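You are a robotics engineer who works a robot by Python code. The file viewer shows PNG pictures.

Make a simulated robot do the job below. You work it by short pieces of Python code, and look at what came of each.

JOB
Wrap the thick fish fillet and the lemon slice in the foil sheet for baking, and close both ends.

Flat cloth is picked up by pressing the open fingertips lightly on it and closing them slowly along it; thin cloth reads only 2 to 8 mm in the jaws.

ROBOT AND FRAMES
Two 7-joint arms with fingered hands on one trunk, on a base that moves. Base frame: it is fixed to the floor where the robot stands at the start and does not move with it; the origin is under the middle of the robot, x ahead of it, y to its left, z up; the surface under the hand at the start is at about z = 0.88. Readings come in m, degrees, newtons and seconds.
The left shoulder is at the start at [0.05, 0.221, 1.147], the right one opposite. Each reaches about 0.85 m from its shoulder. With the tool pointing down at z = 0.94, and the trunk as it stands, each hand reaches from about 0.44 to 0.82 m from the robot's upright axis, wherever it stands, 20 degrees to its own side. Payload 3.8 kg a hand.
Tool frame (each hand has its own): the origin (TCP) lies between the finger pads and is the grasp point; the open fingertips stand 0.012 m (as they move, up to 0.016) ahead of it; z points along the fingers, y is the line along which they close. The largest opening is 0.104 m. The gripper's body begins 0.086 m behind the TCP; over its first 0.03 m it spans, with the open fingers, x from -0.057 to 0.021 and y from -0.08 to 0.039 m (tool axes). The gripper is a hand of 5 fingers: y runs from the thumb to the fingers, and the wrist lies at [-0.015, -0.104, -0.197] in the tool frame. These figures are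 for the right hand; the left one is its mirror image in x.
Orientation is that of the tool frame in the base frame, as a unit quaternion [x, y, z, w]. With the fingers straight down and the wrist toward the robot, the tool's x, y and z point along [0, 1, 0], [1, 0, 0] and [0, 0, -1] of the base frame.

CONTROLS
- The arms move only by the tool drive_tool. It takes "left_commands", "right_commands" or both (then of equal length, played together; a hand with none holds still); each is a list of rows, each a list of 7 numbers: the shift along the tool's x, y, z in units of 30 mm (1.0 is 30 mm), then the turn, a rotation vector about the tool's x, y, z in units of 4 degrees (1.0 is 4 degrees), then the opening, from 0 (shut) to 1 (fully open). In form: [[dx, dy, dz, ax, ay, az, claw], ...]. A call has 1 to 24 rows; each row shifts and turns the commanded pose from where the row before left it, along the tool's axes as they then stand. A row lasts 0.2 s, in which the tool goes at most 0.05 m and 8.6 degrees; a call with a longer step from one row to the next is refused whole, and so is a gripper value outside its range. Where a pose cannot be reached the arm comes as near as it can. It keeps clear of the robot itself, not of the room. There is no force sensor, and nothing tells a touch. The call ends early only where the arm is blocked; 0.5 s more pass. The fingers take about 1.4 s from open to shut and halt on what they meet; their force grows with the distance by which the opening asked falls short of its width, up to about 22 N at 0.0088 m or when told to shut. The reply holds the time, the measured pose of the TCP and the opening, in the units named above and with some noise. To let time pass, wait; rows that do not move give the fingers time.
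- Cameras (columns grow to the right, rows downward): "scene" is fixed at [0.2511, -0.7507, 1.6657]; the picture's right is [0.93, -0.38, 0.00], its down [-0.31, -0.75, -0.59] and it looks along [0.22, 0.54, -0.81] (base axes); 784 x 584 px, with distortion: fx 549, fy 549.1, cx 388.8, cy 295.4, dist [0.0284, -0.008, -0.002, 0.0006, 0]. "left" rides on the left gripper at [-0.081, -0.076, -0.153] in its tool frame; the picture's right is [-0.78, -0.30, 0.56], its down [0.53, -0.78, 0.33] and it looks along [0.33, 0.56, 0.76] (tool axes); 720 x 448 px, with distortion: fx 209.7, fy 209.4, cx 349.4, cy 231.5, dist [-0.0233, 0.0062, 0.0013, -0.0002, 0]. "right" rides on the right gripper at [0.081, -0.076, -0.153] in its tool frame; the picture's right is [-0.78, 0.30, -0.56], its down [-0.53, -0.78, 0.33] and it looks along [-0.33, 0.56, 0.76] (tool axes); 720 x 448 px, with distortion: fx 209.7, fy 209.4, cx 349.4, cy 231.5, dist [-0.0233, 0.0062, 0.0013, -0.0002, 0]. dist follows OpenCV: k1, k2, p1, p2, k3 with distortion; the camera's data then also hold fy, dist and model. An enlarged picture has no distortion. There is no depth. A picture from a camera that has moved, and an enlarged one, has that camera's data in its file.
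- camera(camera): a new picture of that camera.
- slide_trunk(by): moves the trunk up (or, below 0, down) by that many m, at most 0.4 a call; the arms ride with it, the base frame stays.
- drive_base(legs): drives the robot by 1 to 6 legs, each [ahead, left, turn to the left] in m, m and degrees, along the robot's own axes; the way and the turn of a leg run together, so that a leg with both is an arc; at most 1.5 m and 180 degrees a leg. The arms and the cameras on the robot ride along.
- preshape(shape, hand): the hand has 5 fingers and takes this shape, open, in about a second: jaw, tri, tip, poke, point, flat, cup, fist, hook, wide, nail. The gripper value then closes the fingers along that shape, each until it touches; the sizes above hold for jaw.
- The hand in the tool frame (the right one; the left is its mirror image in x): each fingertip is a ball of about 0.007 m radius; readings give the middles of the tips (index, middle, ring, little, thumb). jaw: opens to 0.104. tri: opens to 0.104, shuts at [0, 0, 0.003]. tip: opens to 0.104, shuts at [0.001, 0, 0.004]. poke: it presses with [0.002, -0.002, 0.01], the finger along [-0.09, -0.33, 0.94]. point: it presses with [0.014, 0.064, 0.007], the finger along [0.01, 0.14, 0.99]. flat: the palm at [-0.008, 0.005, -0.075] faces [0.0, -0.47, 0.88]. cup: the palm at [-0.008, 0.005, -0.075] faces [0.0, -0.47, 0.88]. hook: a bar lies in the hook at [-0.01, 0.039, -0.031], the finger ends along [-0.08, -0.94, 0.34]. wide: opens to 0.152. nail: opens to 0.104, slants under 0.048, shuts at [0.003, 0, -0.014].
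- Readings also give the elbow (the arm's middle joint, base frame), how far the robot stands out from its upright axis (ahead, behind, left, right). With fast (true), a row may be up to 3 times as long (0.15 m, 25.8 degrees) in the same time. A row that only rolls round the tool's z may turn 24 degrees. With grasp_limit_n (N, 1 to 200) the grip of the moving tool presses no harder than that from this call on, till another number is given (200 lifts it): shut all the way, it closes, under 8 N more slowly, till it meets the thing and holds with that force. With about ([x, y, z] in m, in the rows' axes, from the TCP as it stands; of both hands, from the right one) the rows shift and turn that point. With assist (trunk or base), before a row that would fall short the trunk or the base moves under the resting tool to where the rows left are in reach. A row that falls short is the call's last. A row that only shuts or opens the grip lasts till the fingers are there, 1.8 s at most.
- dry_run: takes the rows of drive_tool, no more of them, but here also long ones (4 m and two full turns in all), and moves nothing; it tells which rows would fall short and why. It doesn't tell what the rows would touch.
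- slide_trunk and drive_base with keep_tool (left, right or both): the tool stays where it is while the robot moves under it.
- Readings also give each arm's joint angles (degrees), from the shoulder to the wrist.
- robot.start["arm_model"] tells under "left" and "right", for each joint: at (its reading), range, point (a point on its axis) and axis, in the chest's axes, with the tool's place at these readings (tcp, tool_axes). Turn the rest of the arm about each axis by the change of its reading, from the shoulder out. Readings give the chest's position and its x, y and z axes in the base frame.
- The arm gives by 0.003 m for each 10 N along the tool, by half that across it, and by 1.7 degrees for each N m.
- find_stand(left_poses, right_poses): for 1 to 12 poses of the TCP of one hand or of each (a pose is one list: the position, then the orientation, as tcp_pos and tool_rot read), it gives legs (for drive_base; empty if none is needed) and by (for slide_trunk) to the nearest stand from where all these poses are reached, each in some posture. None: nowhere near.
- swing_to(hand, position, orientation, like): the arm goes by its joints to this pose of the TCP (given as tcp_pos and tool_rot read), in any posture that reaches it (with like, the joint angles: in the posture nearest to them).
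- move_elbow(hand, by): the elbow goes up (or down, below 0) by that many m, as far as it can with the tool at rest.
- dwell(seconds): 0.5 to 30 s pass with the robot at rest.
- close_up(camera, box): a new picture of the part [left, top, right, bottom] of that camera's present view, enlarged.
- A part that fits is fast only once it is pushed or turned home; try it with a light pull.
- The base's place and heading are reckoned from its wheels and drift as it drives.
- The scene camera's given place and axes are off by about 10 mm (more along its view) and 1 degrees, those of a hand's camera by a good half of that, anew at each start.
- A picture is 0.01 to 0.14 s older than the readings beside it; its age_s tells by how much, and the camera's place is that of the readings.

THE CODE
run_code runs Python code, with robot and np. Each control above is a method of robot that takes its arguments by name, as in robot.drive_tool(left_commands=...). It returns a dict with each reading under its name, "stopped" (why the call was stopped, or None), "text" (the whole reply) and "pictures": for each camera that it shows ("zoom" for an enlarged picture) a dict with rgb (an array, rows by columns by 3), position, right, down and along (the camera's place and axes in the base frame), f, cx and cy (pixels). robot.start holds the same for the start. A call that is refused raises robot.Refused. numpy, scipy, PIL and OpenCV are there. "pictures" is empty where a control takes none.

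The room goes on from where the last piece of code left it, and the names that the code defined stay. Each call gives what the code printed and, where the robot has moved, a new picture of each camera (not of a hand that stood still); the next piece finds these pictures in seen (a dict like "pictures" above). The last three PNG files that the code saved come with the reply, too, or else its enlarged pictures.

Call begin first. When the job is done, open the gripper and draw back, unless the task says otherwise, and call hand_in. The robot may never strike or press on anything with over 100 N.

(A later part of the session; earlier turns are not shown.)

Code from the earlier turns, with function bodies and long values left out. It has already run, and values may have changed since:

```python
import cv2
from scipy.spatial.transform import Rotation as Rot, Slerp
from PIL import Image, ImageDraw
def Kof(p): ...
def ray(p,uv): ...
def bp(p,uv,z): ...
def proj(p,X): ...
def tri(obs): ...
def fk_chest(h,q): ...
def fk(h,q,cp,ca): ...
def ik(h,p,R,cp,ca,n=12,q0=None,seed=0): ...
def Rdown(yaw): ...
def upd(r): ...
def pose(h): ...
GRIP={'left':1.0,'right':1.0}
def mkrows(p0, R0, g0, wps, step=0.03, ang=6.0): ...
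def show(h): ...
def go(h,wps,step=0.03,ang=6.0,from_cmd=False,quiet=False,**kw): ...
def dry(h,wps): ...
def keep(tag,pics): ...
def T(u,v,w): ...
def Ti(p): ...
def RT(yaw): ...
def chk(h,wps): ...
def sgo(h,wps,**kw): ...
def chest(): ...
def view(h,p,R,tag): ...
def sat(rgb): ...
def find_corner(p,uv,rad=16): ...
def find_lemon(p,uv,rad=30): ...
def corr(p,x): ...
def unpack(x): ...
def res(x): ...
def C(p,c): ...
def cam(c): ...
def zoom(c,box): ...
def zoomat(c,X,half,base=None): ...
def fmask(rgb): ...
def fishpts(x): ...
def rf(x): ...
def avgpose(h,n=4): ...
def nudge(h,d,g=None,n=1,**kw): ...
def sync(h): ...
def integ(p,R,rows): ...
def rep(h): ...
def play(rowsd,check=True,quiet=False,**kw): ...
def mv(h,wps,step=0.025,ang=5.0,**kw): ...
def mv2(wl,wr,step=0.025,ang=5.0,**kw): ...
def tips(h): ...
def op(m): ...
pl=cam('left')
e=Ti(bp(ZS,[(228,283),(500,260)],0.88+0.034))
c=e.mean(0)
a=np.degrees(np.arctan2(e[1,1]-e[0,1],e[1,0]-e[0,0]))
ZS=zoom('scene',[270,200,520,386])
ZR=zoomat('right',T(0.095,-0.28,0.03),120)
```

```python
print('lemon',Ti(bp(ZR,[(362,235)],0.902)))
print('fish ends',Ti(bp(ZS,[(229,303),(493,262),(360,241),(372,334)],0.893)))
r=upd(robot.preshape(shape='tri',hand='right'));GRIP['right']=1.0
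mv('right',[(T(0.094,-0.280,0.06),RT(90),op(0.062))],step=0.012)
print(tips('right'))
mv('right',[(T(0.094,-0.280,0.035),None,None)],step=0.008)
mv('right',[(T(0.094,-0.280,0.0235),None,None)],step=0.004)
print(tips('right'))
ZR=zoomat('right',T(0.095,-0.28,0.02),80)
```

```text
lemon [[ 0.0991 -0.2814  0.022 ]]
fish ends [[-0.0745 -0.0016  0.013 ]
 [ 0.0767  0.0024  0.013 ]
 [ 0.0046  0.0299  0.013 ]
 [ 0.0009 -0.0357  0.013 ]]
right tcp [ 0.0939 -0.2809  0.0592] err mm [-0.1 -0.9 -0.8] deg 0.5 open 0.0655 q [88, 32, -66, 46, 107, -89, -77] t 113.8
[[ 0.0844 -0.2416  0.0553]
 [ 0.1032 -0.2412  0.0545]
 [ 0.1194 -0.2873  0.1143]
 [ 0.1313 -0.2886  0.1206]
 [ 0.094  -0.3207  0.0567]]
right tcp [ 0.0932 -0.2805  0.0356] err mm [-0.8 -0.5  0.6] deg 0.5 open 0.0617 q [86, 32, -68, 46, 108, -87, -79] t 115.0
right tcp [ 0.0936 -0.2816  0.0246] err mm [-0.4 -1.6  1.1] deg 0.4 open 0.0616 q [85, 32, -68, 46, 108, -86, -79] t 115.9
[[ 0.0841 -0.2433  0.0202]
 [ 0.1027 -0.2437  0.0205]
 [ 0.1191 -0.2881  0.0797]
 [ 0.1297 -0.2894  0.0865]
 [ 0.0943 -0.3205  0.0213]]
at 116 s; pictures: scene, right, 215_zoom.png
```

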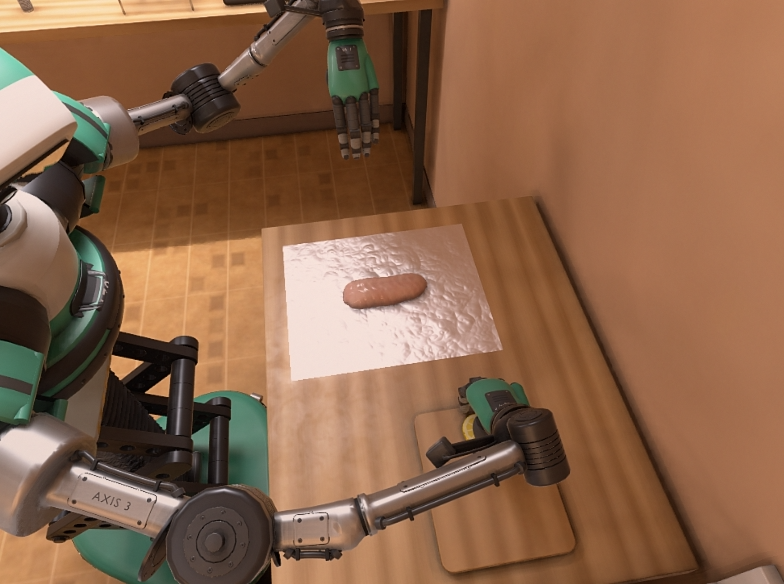

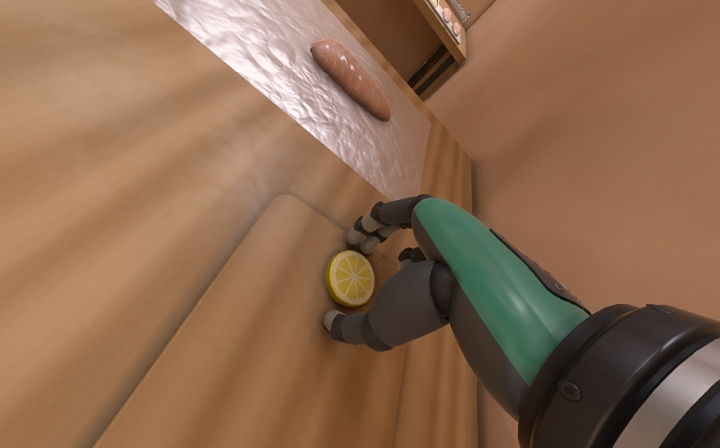

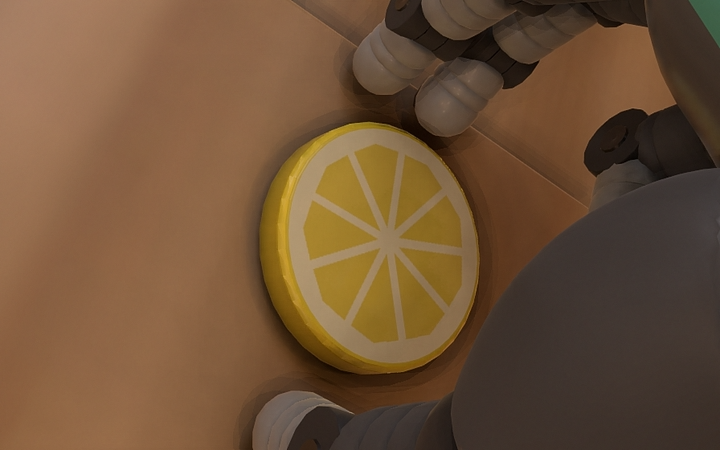

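```python
print('lemon',Ti(bp(ZR,[(388,241)],0.902)))
mv('right',[(T(0.0975,-0.280,0.0228),None,None)])
mv('right',[(None,None,op(0.034),6),(None,None,None,4)],grasp_limit_n=4)
print(tips('right'))
mv('right',[(T(0.0975,-0.280,0.045),None,None)],step=0.005)
ZR=zoomat('right',T(0.095,-0.28,0.04),80)
z=zoomat('left',T(0.1,-0.28,0.04),50)
```

```text
lemon [[ 0.1001 -0.2808  0.022 ]]
right tcp [ 0.0971 -0.2816  0.0241] err mm [-0.4 -1.6  1.3] deg 0.4 open 0.0621 q [86, 31, -68, 43, 108, -86, -80] t 116.8
right tcp [ 0.0972 -0.2814  0.0239] err mm [-0.3 -1.4  1.1] deg 0.4 open 0.0453 q [86, 31, -68, 43, 108, -86, -80] t 119.1
[[ 0.0893 -0.2524  0.0196]
 [ 0.1062 -0.2496  0.0207]
 [ 0.1218 -0.2868  0.0867]
 [ 0.1328 -0.2886  0.0912]
 [ 0.0969 -0.3103  0.0212]]
right tcp [ 0.0963 -0.2806  0.0458] err mm [-1.2 -0.6  0.8] deg 0.6 open 0.0453 q [88, 31, -67, 44, 107, -88, -79] t 120.6
at 121 s; pictures: scene, right, 224_zoom.png, 226_zoom.png
```

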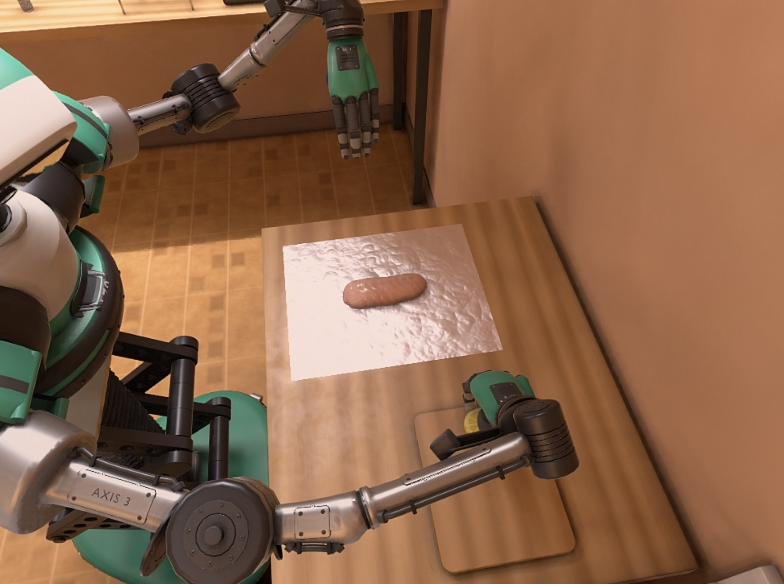

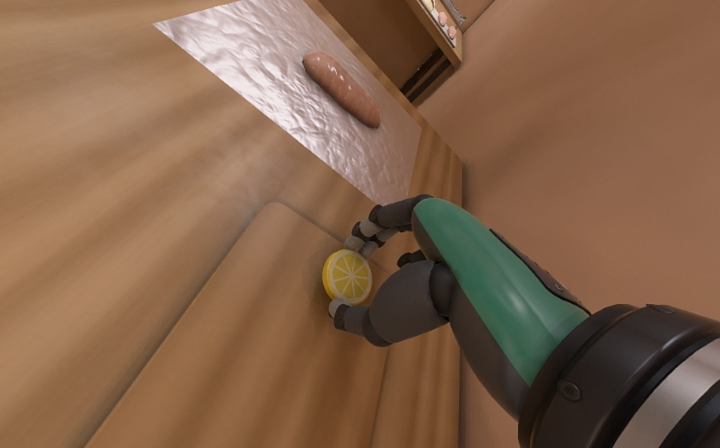

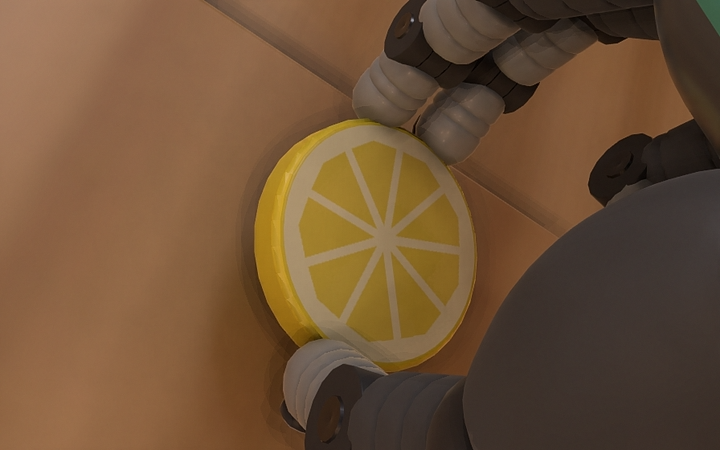

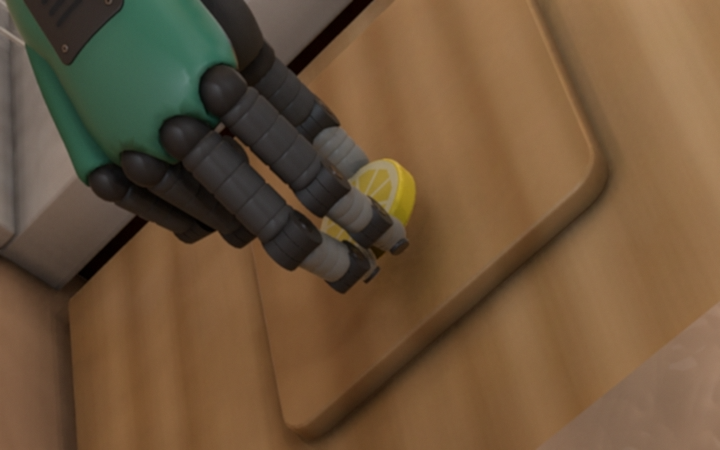

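```python
mv('right',[(T(0.0975,-0.280,0.065),None,None),(T(0.0,-0.001,0.065),None,None)],step=0.015)
mv('right',[(T(0.0,-0.001,0.047),None,None)],step=0.004)
mv('left',[(T(0.03,0.17,0.09),RT(-90),None)])
ZL=zoomat('left',T(0,0,0.03),60)
ZR=zoomat('right',T(0.0,0,0.03),100)
```

```text
right tcp [-0.0013 -0.0039  0.0634] err mm [-1.3 -2.9 -1.6] deg 0.5 open 0.0447 q [87, 19, -74, 77, 98, -69, -37] t 125.4
right tcp [-0.0006 -0.0041  0.0466] err mm [-0.6 -3.1 -0.4] deg 0.5 open 0.0438 q [86, 19, -74, 77, 98, -68, -38] t 126.7
left tcp [0.0305 0.1713 0.09  ] err mm [0.5 1.3 0. ] deg 0.3 open 0.1038 q [72, 42, -40, 72, 95, -98, -64] t 128.5
at 129 s; pictures: scene, right, left, 235_zoom.png, 237_zoom.png
```

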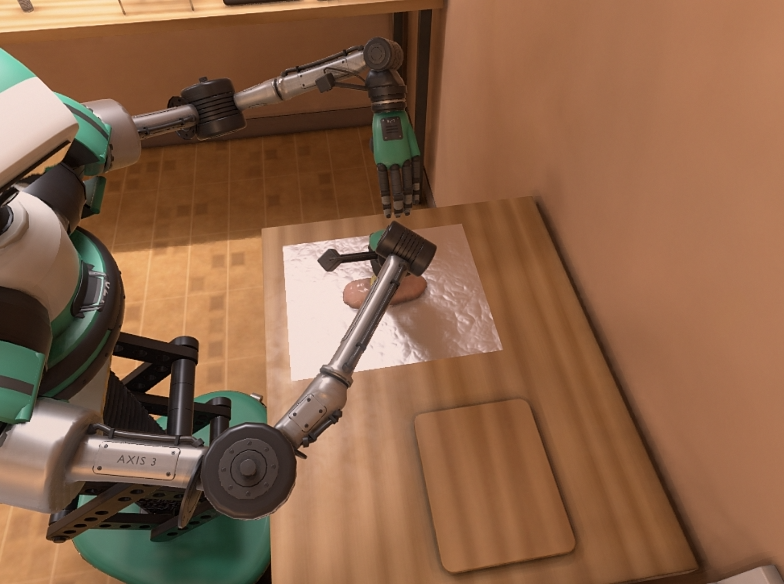

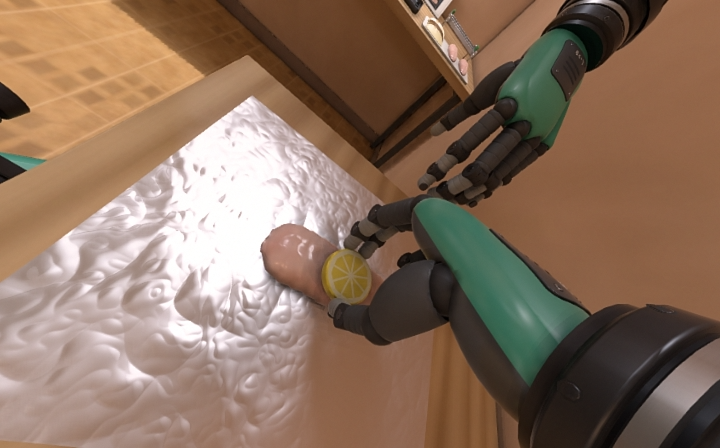

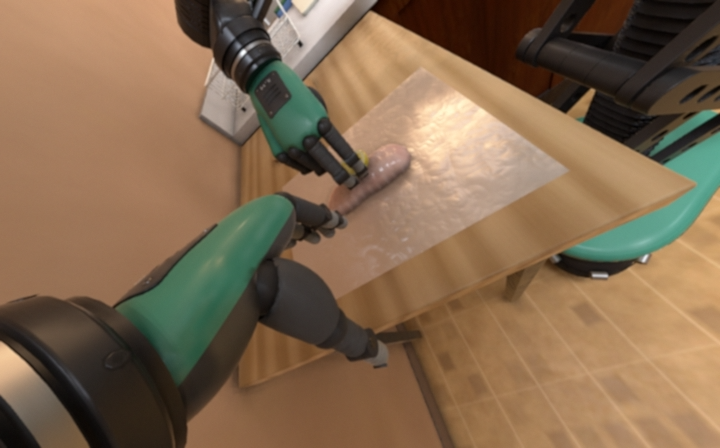

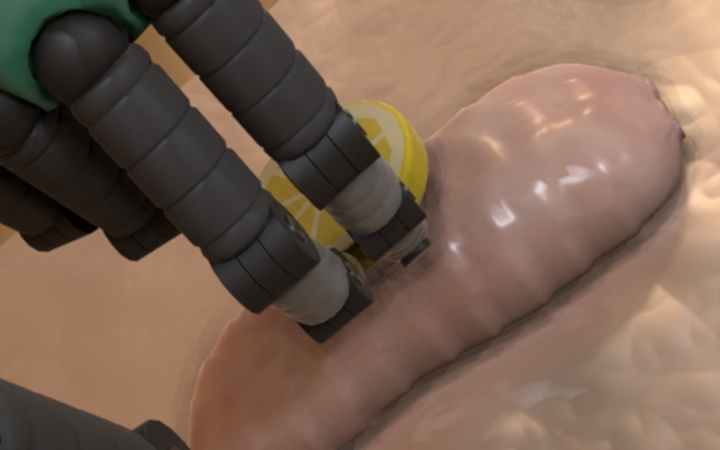

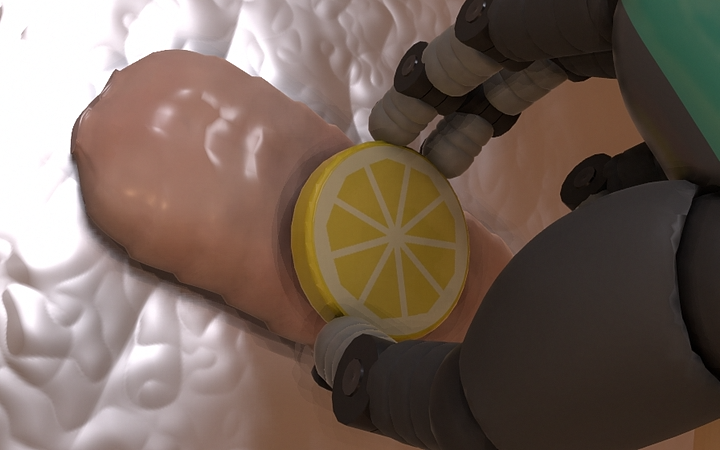

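```python
mv('right',[(T(0.0,0.001,0.041),None,None)],step=0.002)
ZR=zoomat('right',T(0.0,0,0.03),100)
mv('right',[(None,None,op(0.048),2),(None,None,op(0.066),5),(None,None,None,2)])
mv('right',[(T(0.0,0.001,0.09),None,None)],step=0.01,grasp_limit_n=200)
mv('right',[(T(0.0,-0.24,0.12),None,None)])
ZL=zoomat('left',T(0,0,0.03),70)
ZS=zoom('scene',[270,200,520,386])
```

```text
right tcp [-0.0009 -0.0021  0.0403] err mm [-0.9 -3.1 -0.7] deg 0.4 open 0.0438 q [86, 19, -76, 76, 98, -67, -38] t 129.8
right tcp [-0.0009 -0.0022  0.0402] err mm [-0.9 -3.2 -0.8] deg 0.4 open 0.0657 q [86, 19, -76, 76, 98, -67, -38] t 132.9
right tcp [-0.0021 -0.0029  0.0899] err mm [-2.1 -3.9 -0.1] deg 0.4 open 0.0657 q [89, 19, -73, 76, 99, -71, -36] t 134.4
right tcp [-0.0004 -0.2422  0.1195] err mm [-0.4 -2.2 -0.5] deg 0.4 open 0.0657 q [87, 49, -65, 85, 112, -85, -54] t 137.0
at 137 s; pictures: scene, right, 242_zoom.png, 250_zoom.png, 251_zoom.png
```

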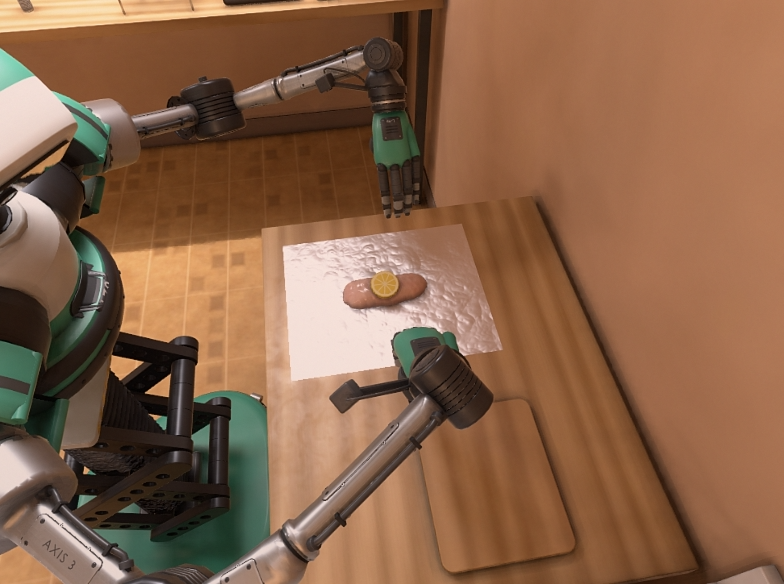

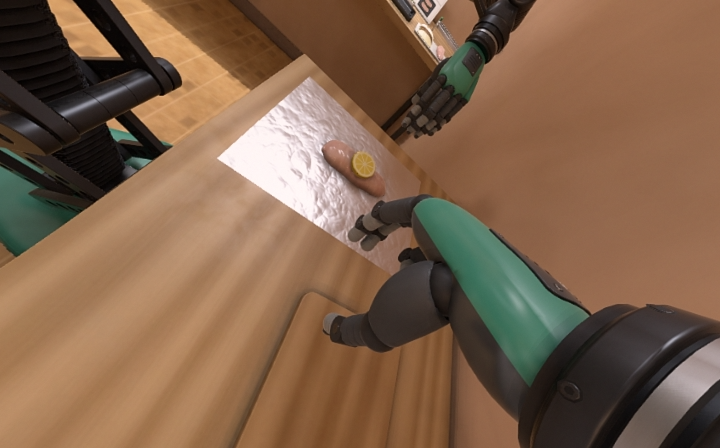

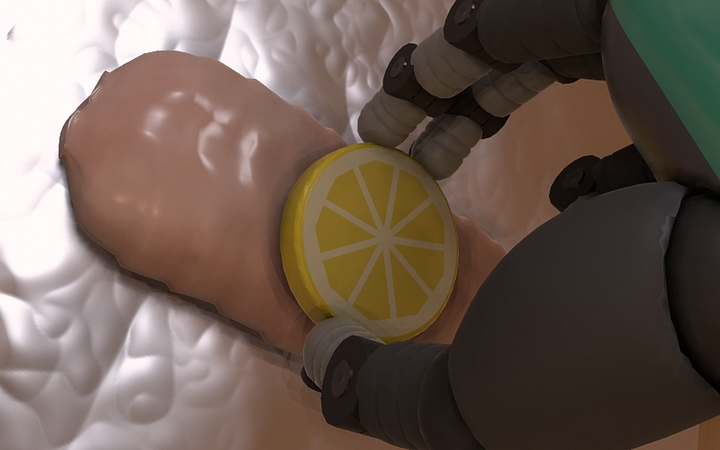

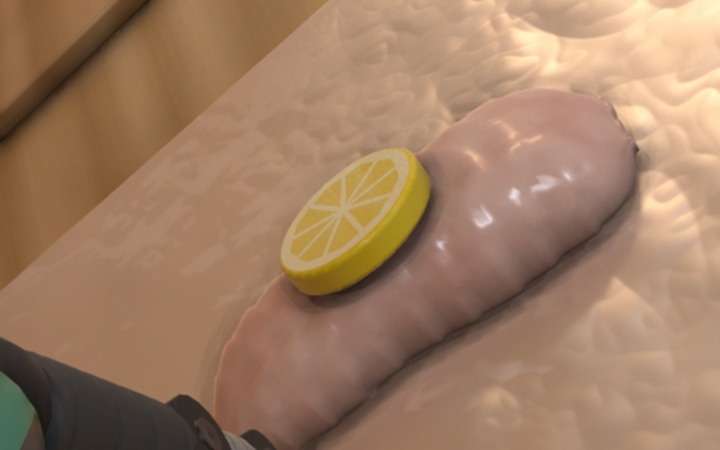

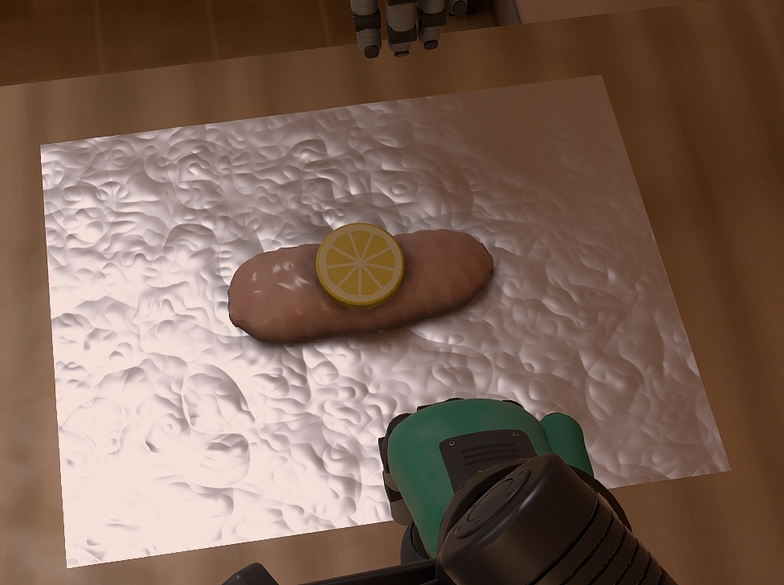

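```python
def RTt(yaw,tilt=0,roll=0):
    # tilt: rotation about tool x (deg); + swings the tool z toward -y (thumb side); roll: about tool y
    return RT(yaw)@Rot.from_euler('x',tilt,degrees=True).as_matrix()@Rot.from_euler('y',roll,degrees=True).as_matrix()
sync('left');sync('right')
R=RTt(-90,-1.5);print(Ti(T(0,0,0)+np.array([[0,0.027,0.004],[0,-0.027,0.003]])@R.T))
mv('left',[(T(-0.005,0.135,0.04),R,op(0.04))],step=0.015)
mv('left',[(T(-0.005,0.135,0.016),None,None)],step=0.006)
for w in (0.014,0.0125,0.011):
    mv('left',[(T(-0.005,0.135,w),None,None)])
print(tips('left'))
ZL=zoomat('left',T(0,0.135,0.0),70)
ZS=zoomat('scene',T(0,0.135,0.0),65)
```

```text
[[ 0.     -0.0271 -0.0033]
 [-0.      0.0269 -0.0037]]
left tcp [-0.006   0.1352  0.0411] err mm [-1.   0.2  1.1] deg 0.1 open 0.0469 q [60, 46, -39, 86, 96, -90, -60] t 139.4
left tcp [-0.0058  0.137   0.0176] err mm [-0.8  2.   1.6] deg 0.1 open 0.0401 q [58, 46, -39, 85, 95, -88, -62] t 140.7
left tcp [-0.0058  0.1364  0.0152] err mm [-0.8  1.4  1.2] deg 0.1 open 0.0401 q [58, 45, -39, 85, 95, -88, -62] t 141.2
left tcp [-0.0066  0.1354  0.0131] err mm [-1.6  0.4  0.6] deg 0.2 open 0.0401 q [58, 45, -39, 85, 95, -88, -62] t 141.8
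left tcp [-0.0053  0.1362  0.0139] err mm [-0.3  1.2  2.9] deg 0.1 open 0.0401 q [58, 45, -39, 85, 95, -88, -63] t 142.3
[[-0.0111  0.1083  0.011 ]
 [ 0.0061  0.1093  0.0113]
 [ 0.0209  0.1077  0.0147]
 [ 0.0368  0.1074  0.0257]
 [-0.0055  0.1642  0.0103]]
at 142 s; pictures: scene, left, 266_zoom.png, 268_zoom.png
```

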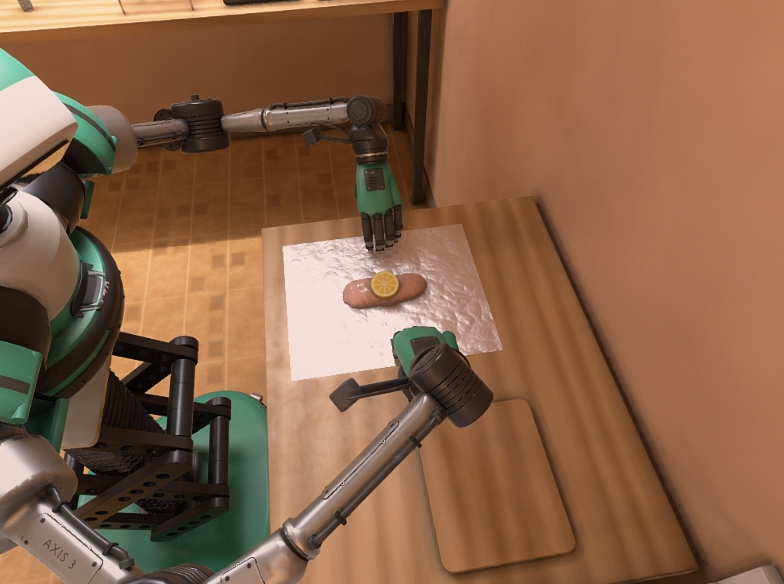

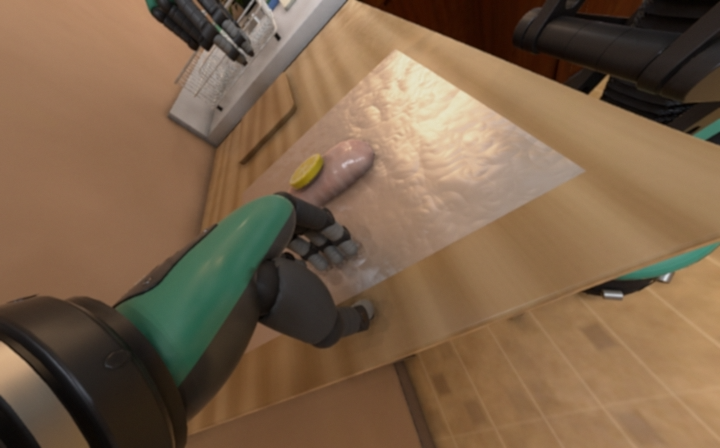

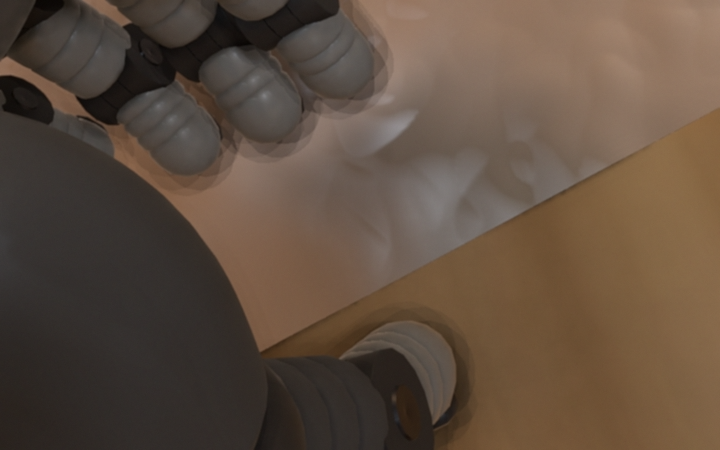

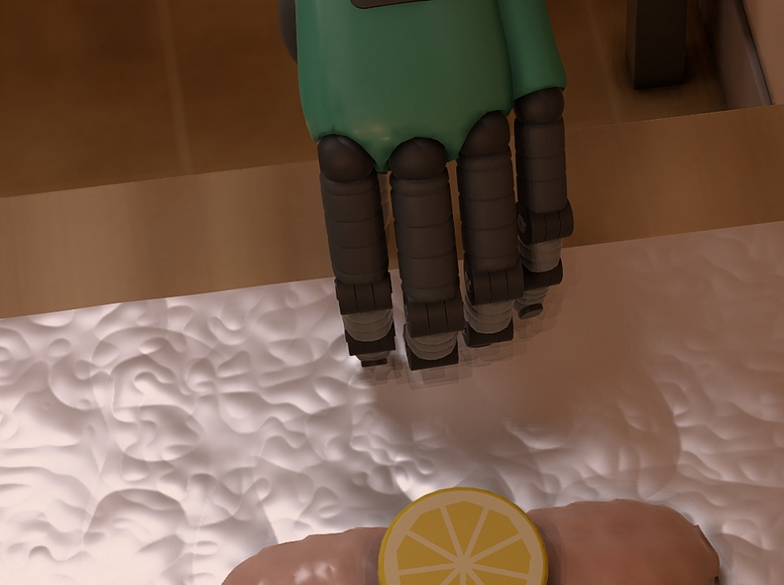

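```python
def montage(ims,name='m.png',cols=2,w=720):
    ims=[cv2.resize(i['rgb'] if isinstance(i,dict) else i,(w,int(w*0.68)),interpolation=cv2.INTER_AREA) if False else (i['rgb'] if isinstance(i,dict) else i) for i in ims]
    ims=[cv2.resize(i,(w,int(round(i.shape[0]*w/i.shape[1]))),interpolation=cv2.INTER_AREA) for i in ims]
    H=max(i.shape[0] for i in ims);ims=[np.pad(i,((0,H-i.shape[0]),(0,0),(0,0))) for i in ims]
    while len(ims)%cols: ims.append(np.zeros_like(ims[0]))
    Image.fromarray(np.vstack([np.hstack(ims[i:i+cols]) for i in range(0,len(ims),cols)])).save(name)
ims=[]
for o_ in (0.030,0.022,0.014,0.008):
    mv('left',[(T(-0.005,0.135-(0.04-o_)/2,0.011),None,op(o_),4)],grasp_limit_n=8)
    print(tips('left')[[0,1,4]].ravel())
    ims.append(zoom('left',[270,200,450,350]))
montage(ims)
```

```text
left tcp [-0.0052  0.1321  0.0136] err mm [-0.2  2.1  2.6] deg 0.1 open 0.0294 q [58, 45, -39, 85, 95, -88, -62] t 143.5
[-0.0119  0.1112  0.0095  0.0054  0.1091  0.0104 -0.0051  0.1517  0.0097]
left tcp [-0.0052  0.1267  0.0126] err mm [-0.2  0.7  1.6] deg 0.1 open 0.0214 q [58, 44, -39, 86, 94, -88, -62] t 144.7
[-0.0119  0.1098  0.0089  0.0056  0.1085  0.0091 -0.006   0.1435  0.0103]
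left tcp [-0.0062  0.122   0.0127] err mm [-1.2 -0.   1.7] deg 0.1 open 0.0139 q [58, 44, -40, 86, 94, -87, -61] t 146.1
[-0.0124  0.1116  0.0094  0.0051  0.1093  0.0091 -0.0073  0.1267  0.0127]
left tcp [-0.0042  0.1204  0.0118] err mm [0.8 1.4 0.8] deg 0.1 open 0.0083 q [58, 44, -40, 86, 94, -87, -61] t 147.4
[-0.0099  0.1091  0.0075  0.0069  0.1083  0.008  -0.0042  0.1312  0.0089]
at 147 s; pictures: scene, left, m.png
```

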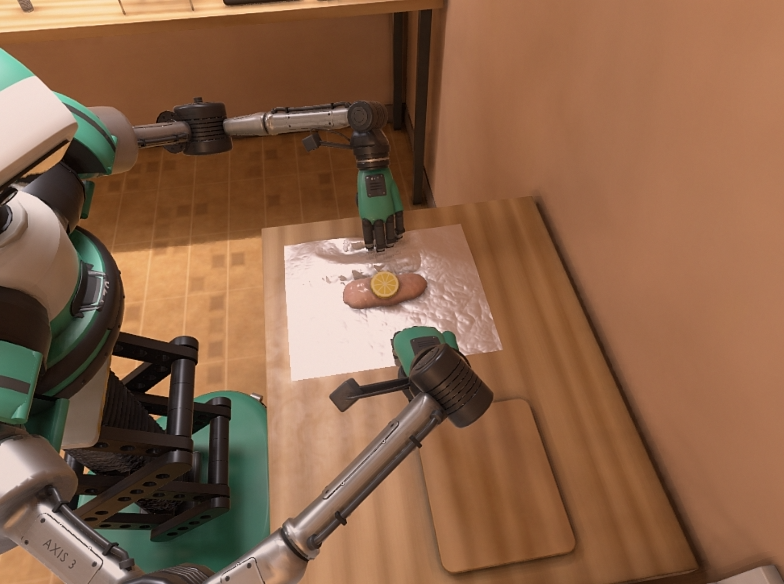

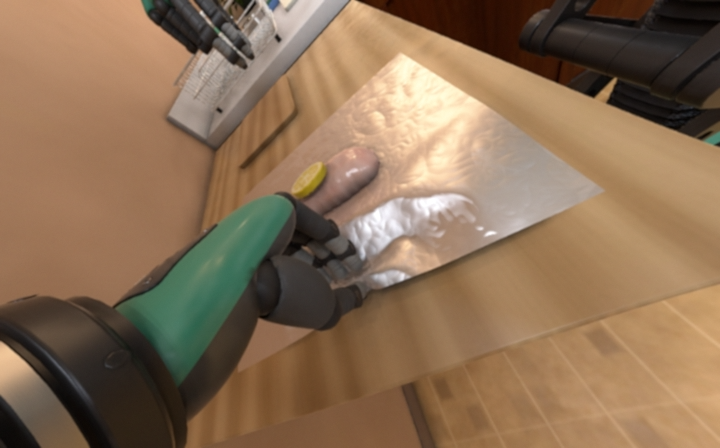

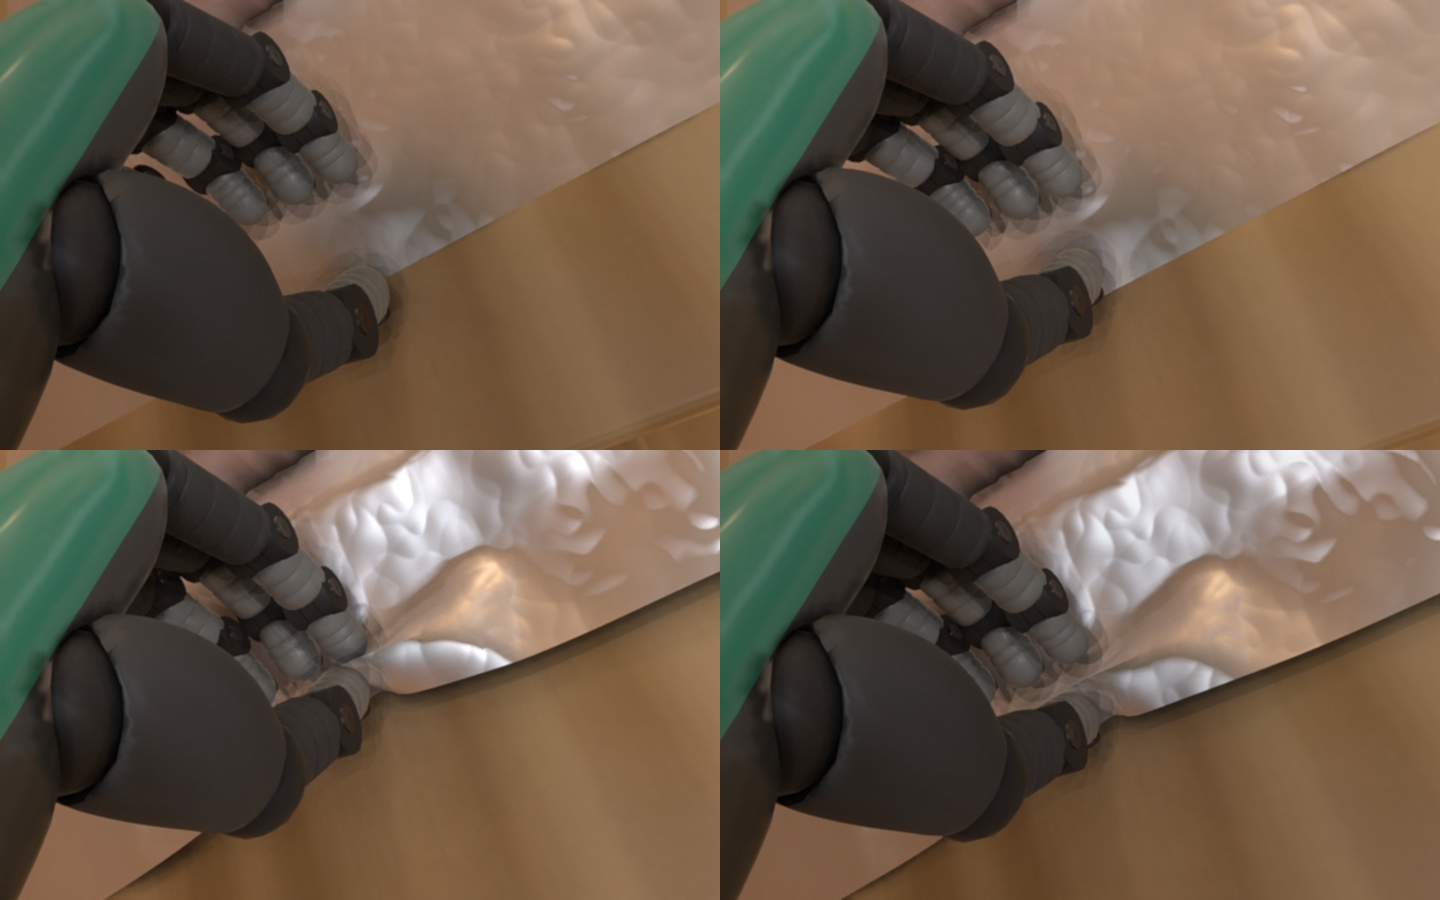

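```python
mv('left',[(T(-0.005,0.117,0.011),None,0.0,4),(None,None,0.0,3)],grasp_limit_n=10)
print(tips('left')[[0,1,4]].ravel())
ims=[zoom('left',[270,200,450,350]),zoomat('scene',T(0,0.1,0.0),110)]
mv('left',[(T(-0.005,0.116,0.026),None,None)],step=0.004)
print(tips('left')[[0,1,4]].ravel())
ims+=[zoom('left',[270,200,450,350]),zoomat('scene',T(0,0.1,0.0),110)]
montage(ims)
```

```text
left tcp [-0.0055  0.1189  0.0125] err mm [-0.5  1.9  1.5] deg 0.1 open 0.0 q [58, 44, -40, 86, 94, -87, -60] t 149.6
[-0.011   0.1144  0.0079  0.0058  0.1152  0.0085 -0.0046  0.124   0.0092]
left tcp [-0.0073  0.1168  0.0279] err mm [-2.3  0.8  1.9] deg 0.1 open 0.0 q [60, 44, -40, 87, 95, -88, -59] t 150.9
[-0.0128  0.1123  0.0233  0.0039  0.1139  0.0233 -0.0074  0.1219  0.0238]
at 151 s; pictures: scene, left, m.png
```

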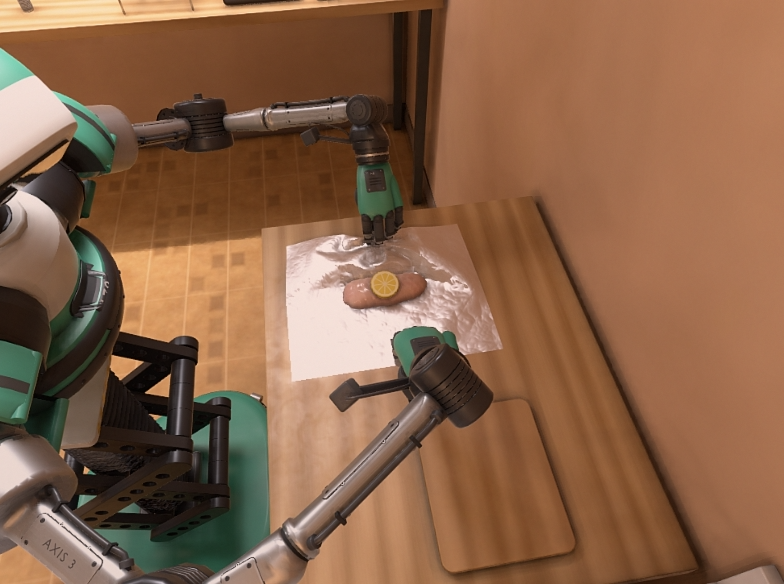

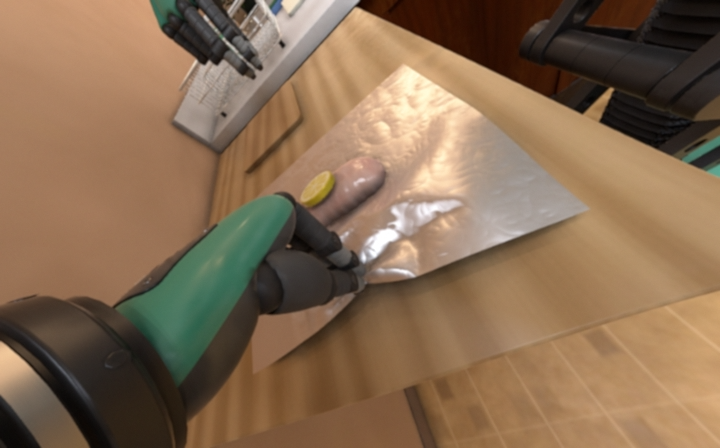

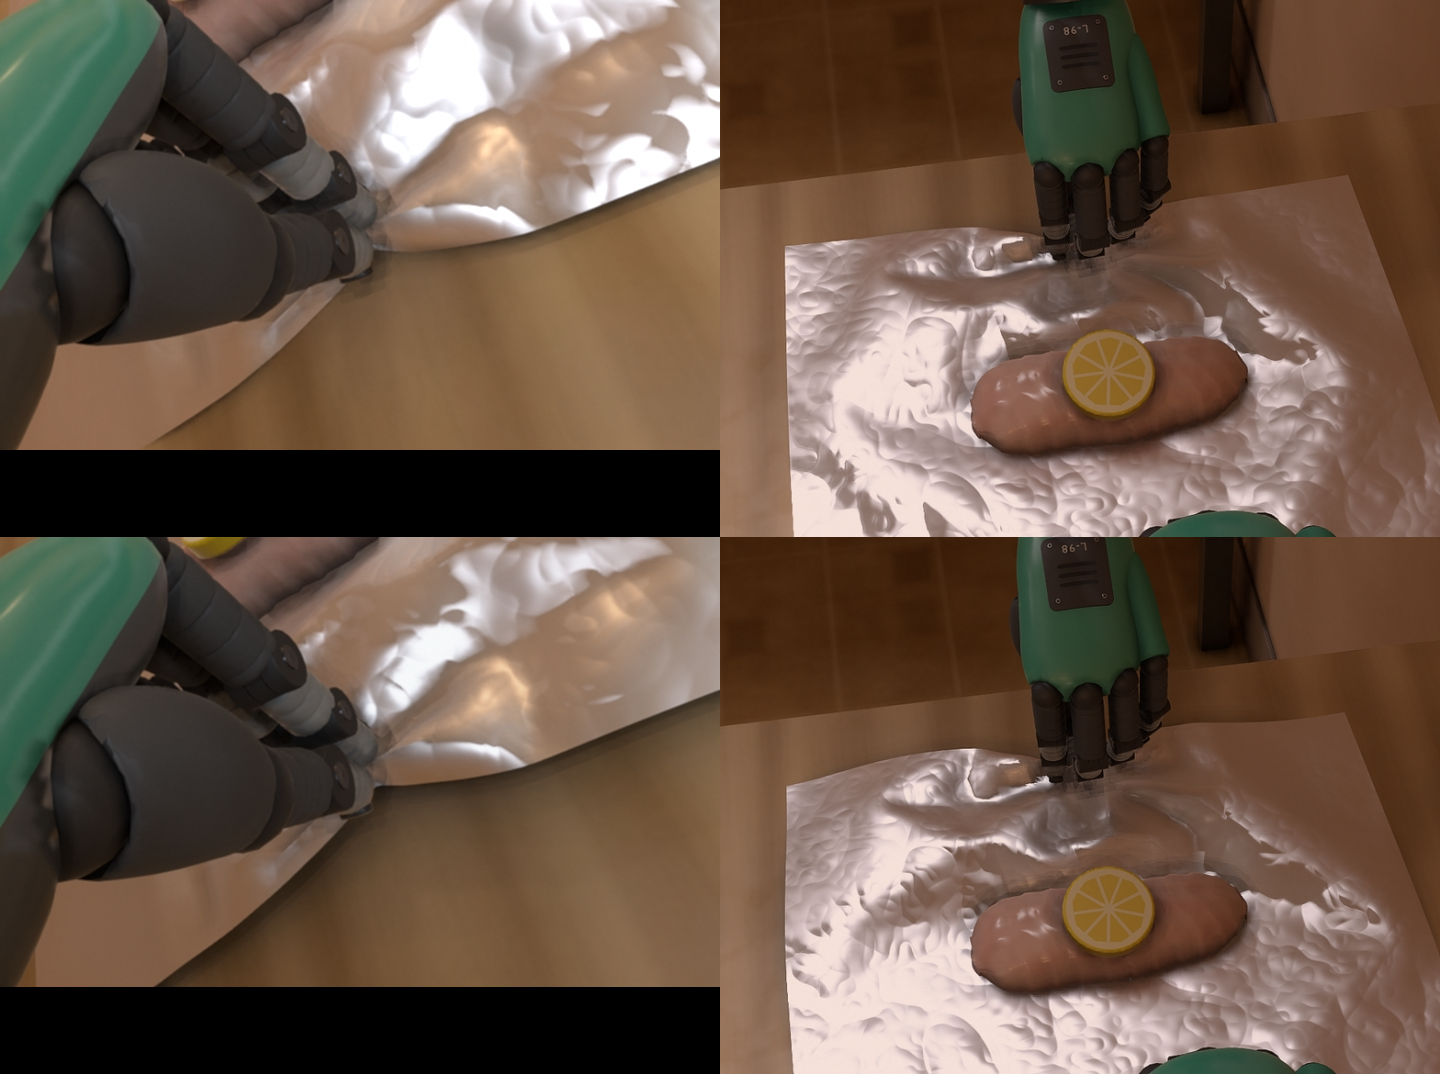

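```python
def arc(phi,r=0.105,v0=0.03,u=-0.005,sgn=1,off=0.006):
    a=np.radians(phi);return T(u,sgn*(v0+r*np.cos(a)),r*np.sin(a)+off)
mv('right',[(T(-0.02,-0.22,0.10),RT(75),None)])
ims=[]
mv('left',[(arc(25,0.098),None,None),(arc(35,0.10),None,None),(arc(45,0.10),None,None)],step=0.006)
ims+=[cam('left'),zoom('scene',[260,170,520,386])]
mv('left',[(arc(55,0.10),None,None),(arc(65,0.10),None,None),(arc(75,0.10),RTt(-90,3),None)],step=0.006)
ims+=[cam('left'),zoom('scene',[260,170,520,386])]
montage(ims)
ZR=zoomat('right',T(0,0.04,0.04),130)
```

```text
right tcp [-0.0199 -0.2203  0.1003] err mm [ 0.1 -0.3  0.3] deg 0.2 open 0.0657 q [84, 56, -66, 100, 104, -72, -35] t 152.0
left tcp [-0.0051  0.1016  0.0795] err mm [-0.1  0.8  2.8] deg 0.1 open 0.0 q [65, 42, -40, 88, 96, -92, -54] t 154.5
left tcp [-0.0058  0.0572  0.104 ] err mm [-0.8  1.3  1.4] deg 0.0 open 0.0 q [71, 36, -43, 88, 91, -94, -46] t 156.7
at 157 s; pictures: scene, right, left, m.png
```

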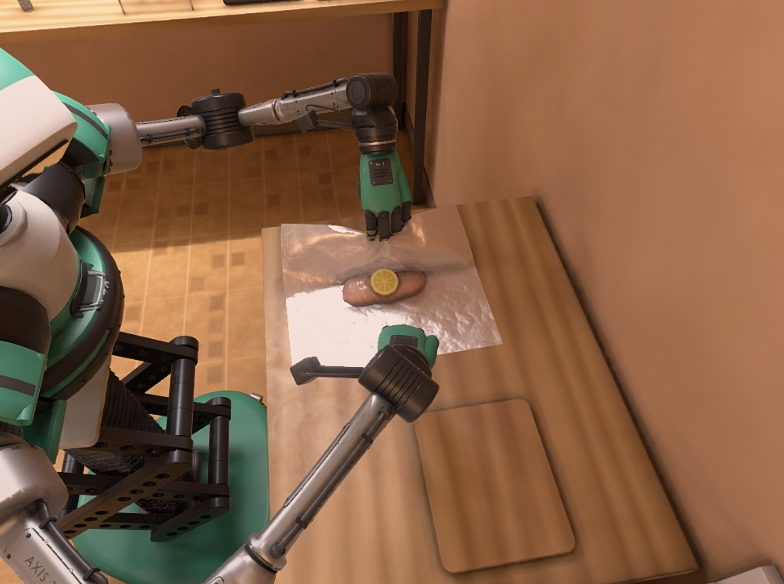

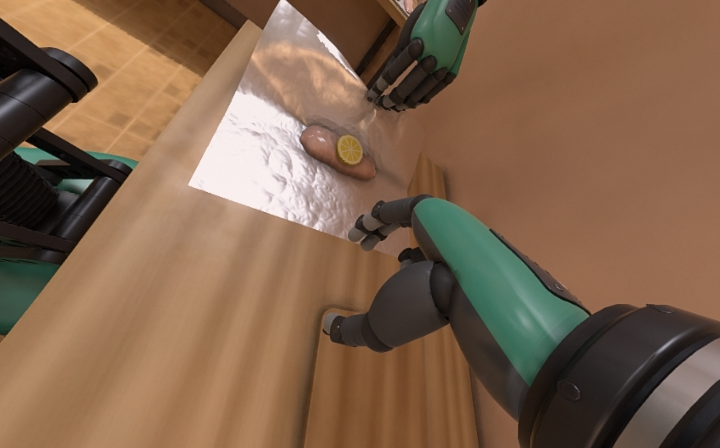

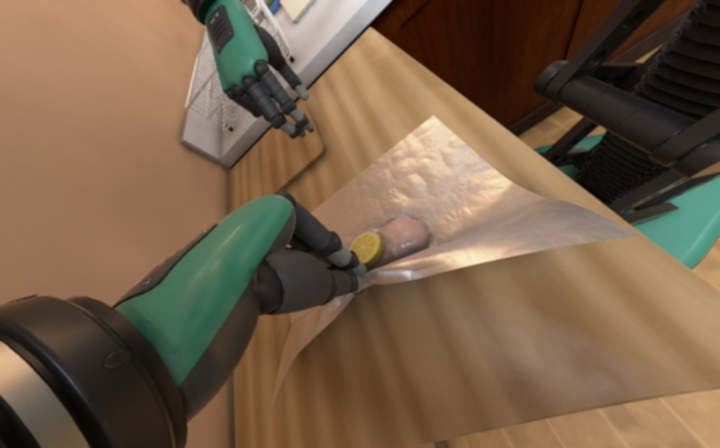

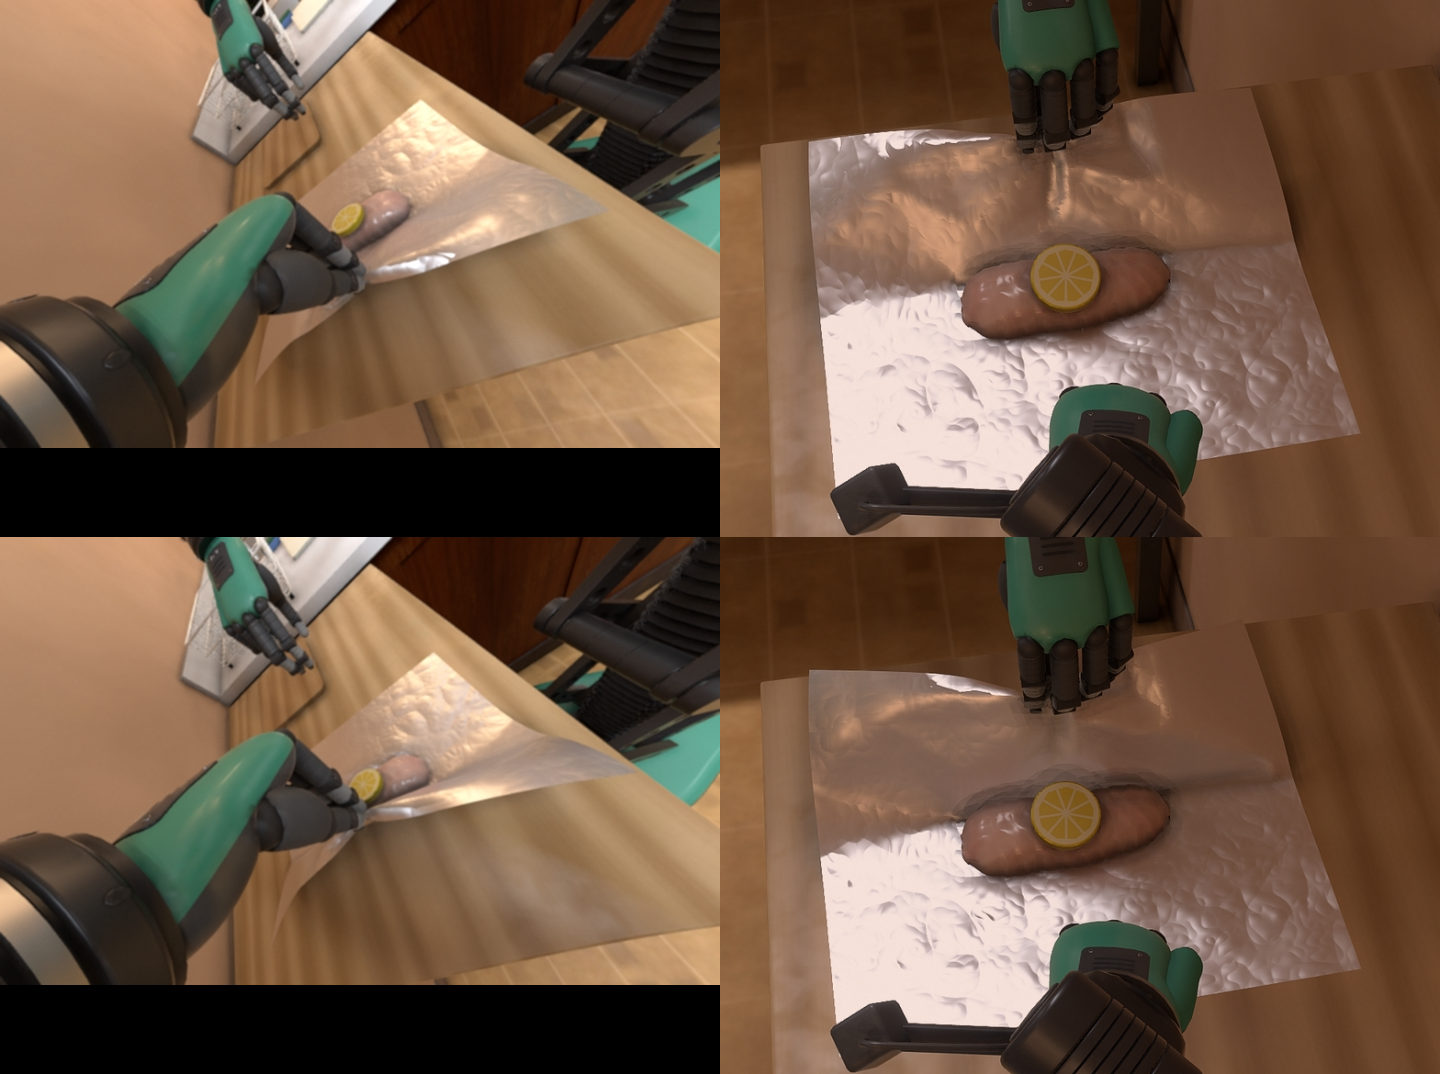

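```python
ims=[]
mv('left',[(T(-0.005,0.03,0.107),RTt(-90,8),None),(T(-0.005,0.005,0.100),RTt(-90,14),None),(T(-0.005,-0.012,0.088),RTt(-90,20),None)],step=0.006,ang=2)
ims+=[cam('left'),zoom('scene',[260,170,520,386]),zoom('right',[170,0,470,240])]
mv('left',[(T(-0.005,-0.025,0.075),RTt(-90,25),None),(T(-0.005,-0.033,0.063),RTt(-90,28),None)],step=0.005,ang=2)
ims+=[cam('left'),zoom('scene',[260,170,520,386]),zoom('right',[170,0,470,240])]
montage([ims[i] for i in(0,3,1,4,2,5)])
```

```text
left tcp [-0.0064 -0.0117  0.0896] err mm [-1.4  0.3  1.6] deg 0.2 open 0.0 q [81, 22, -57, 83, 80, -99, -36] t 160.4
left tcp [-0.0053 -0.0311  0.0651] err mm [-0.3  1.9  2.1] deg 0.2 open 0.0 q [82, 16, -63, 78, 75, -100, -34] t 162.6
at 163 s; pictures: scene, left, m.png
```

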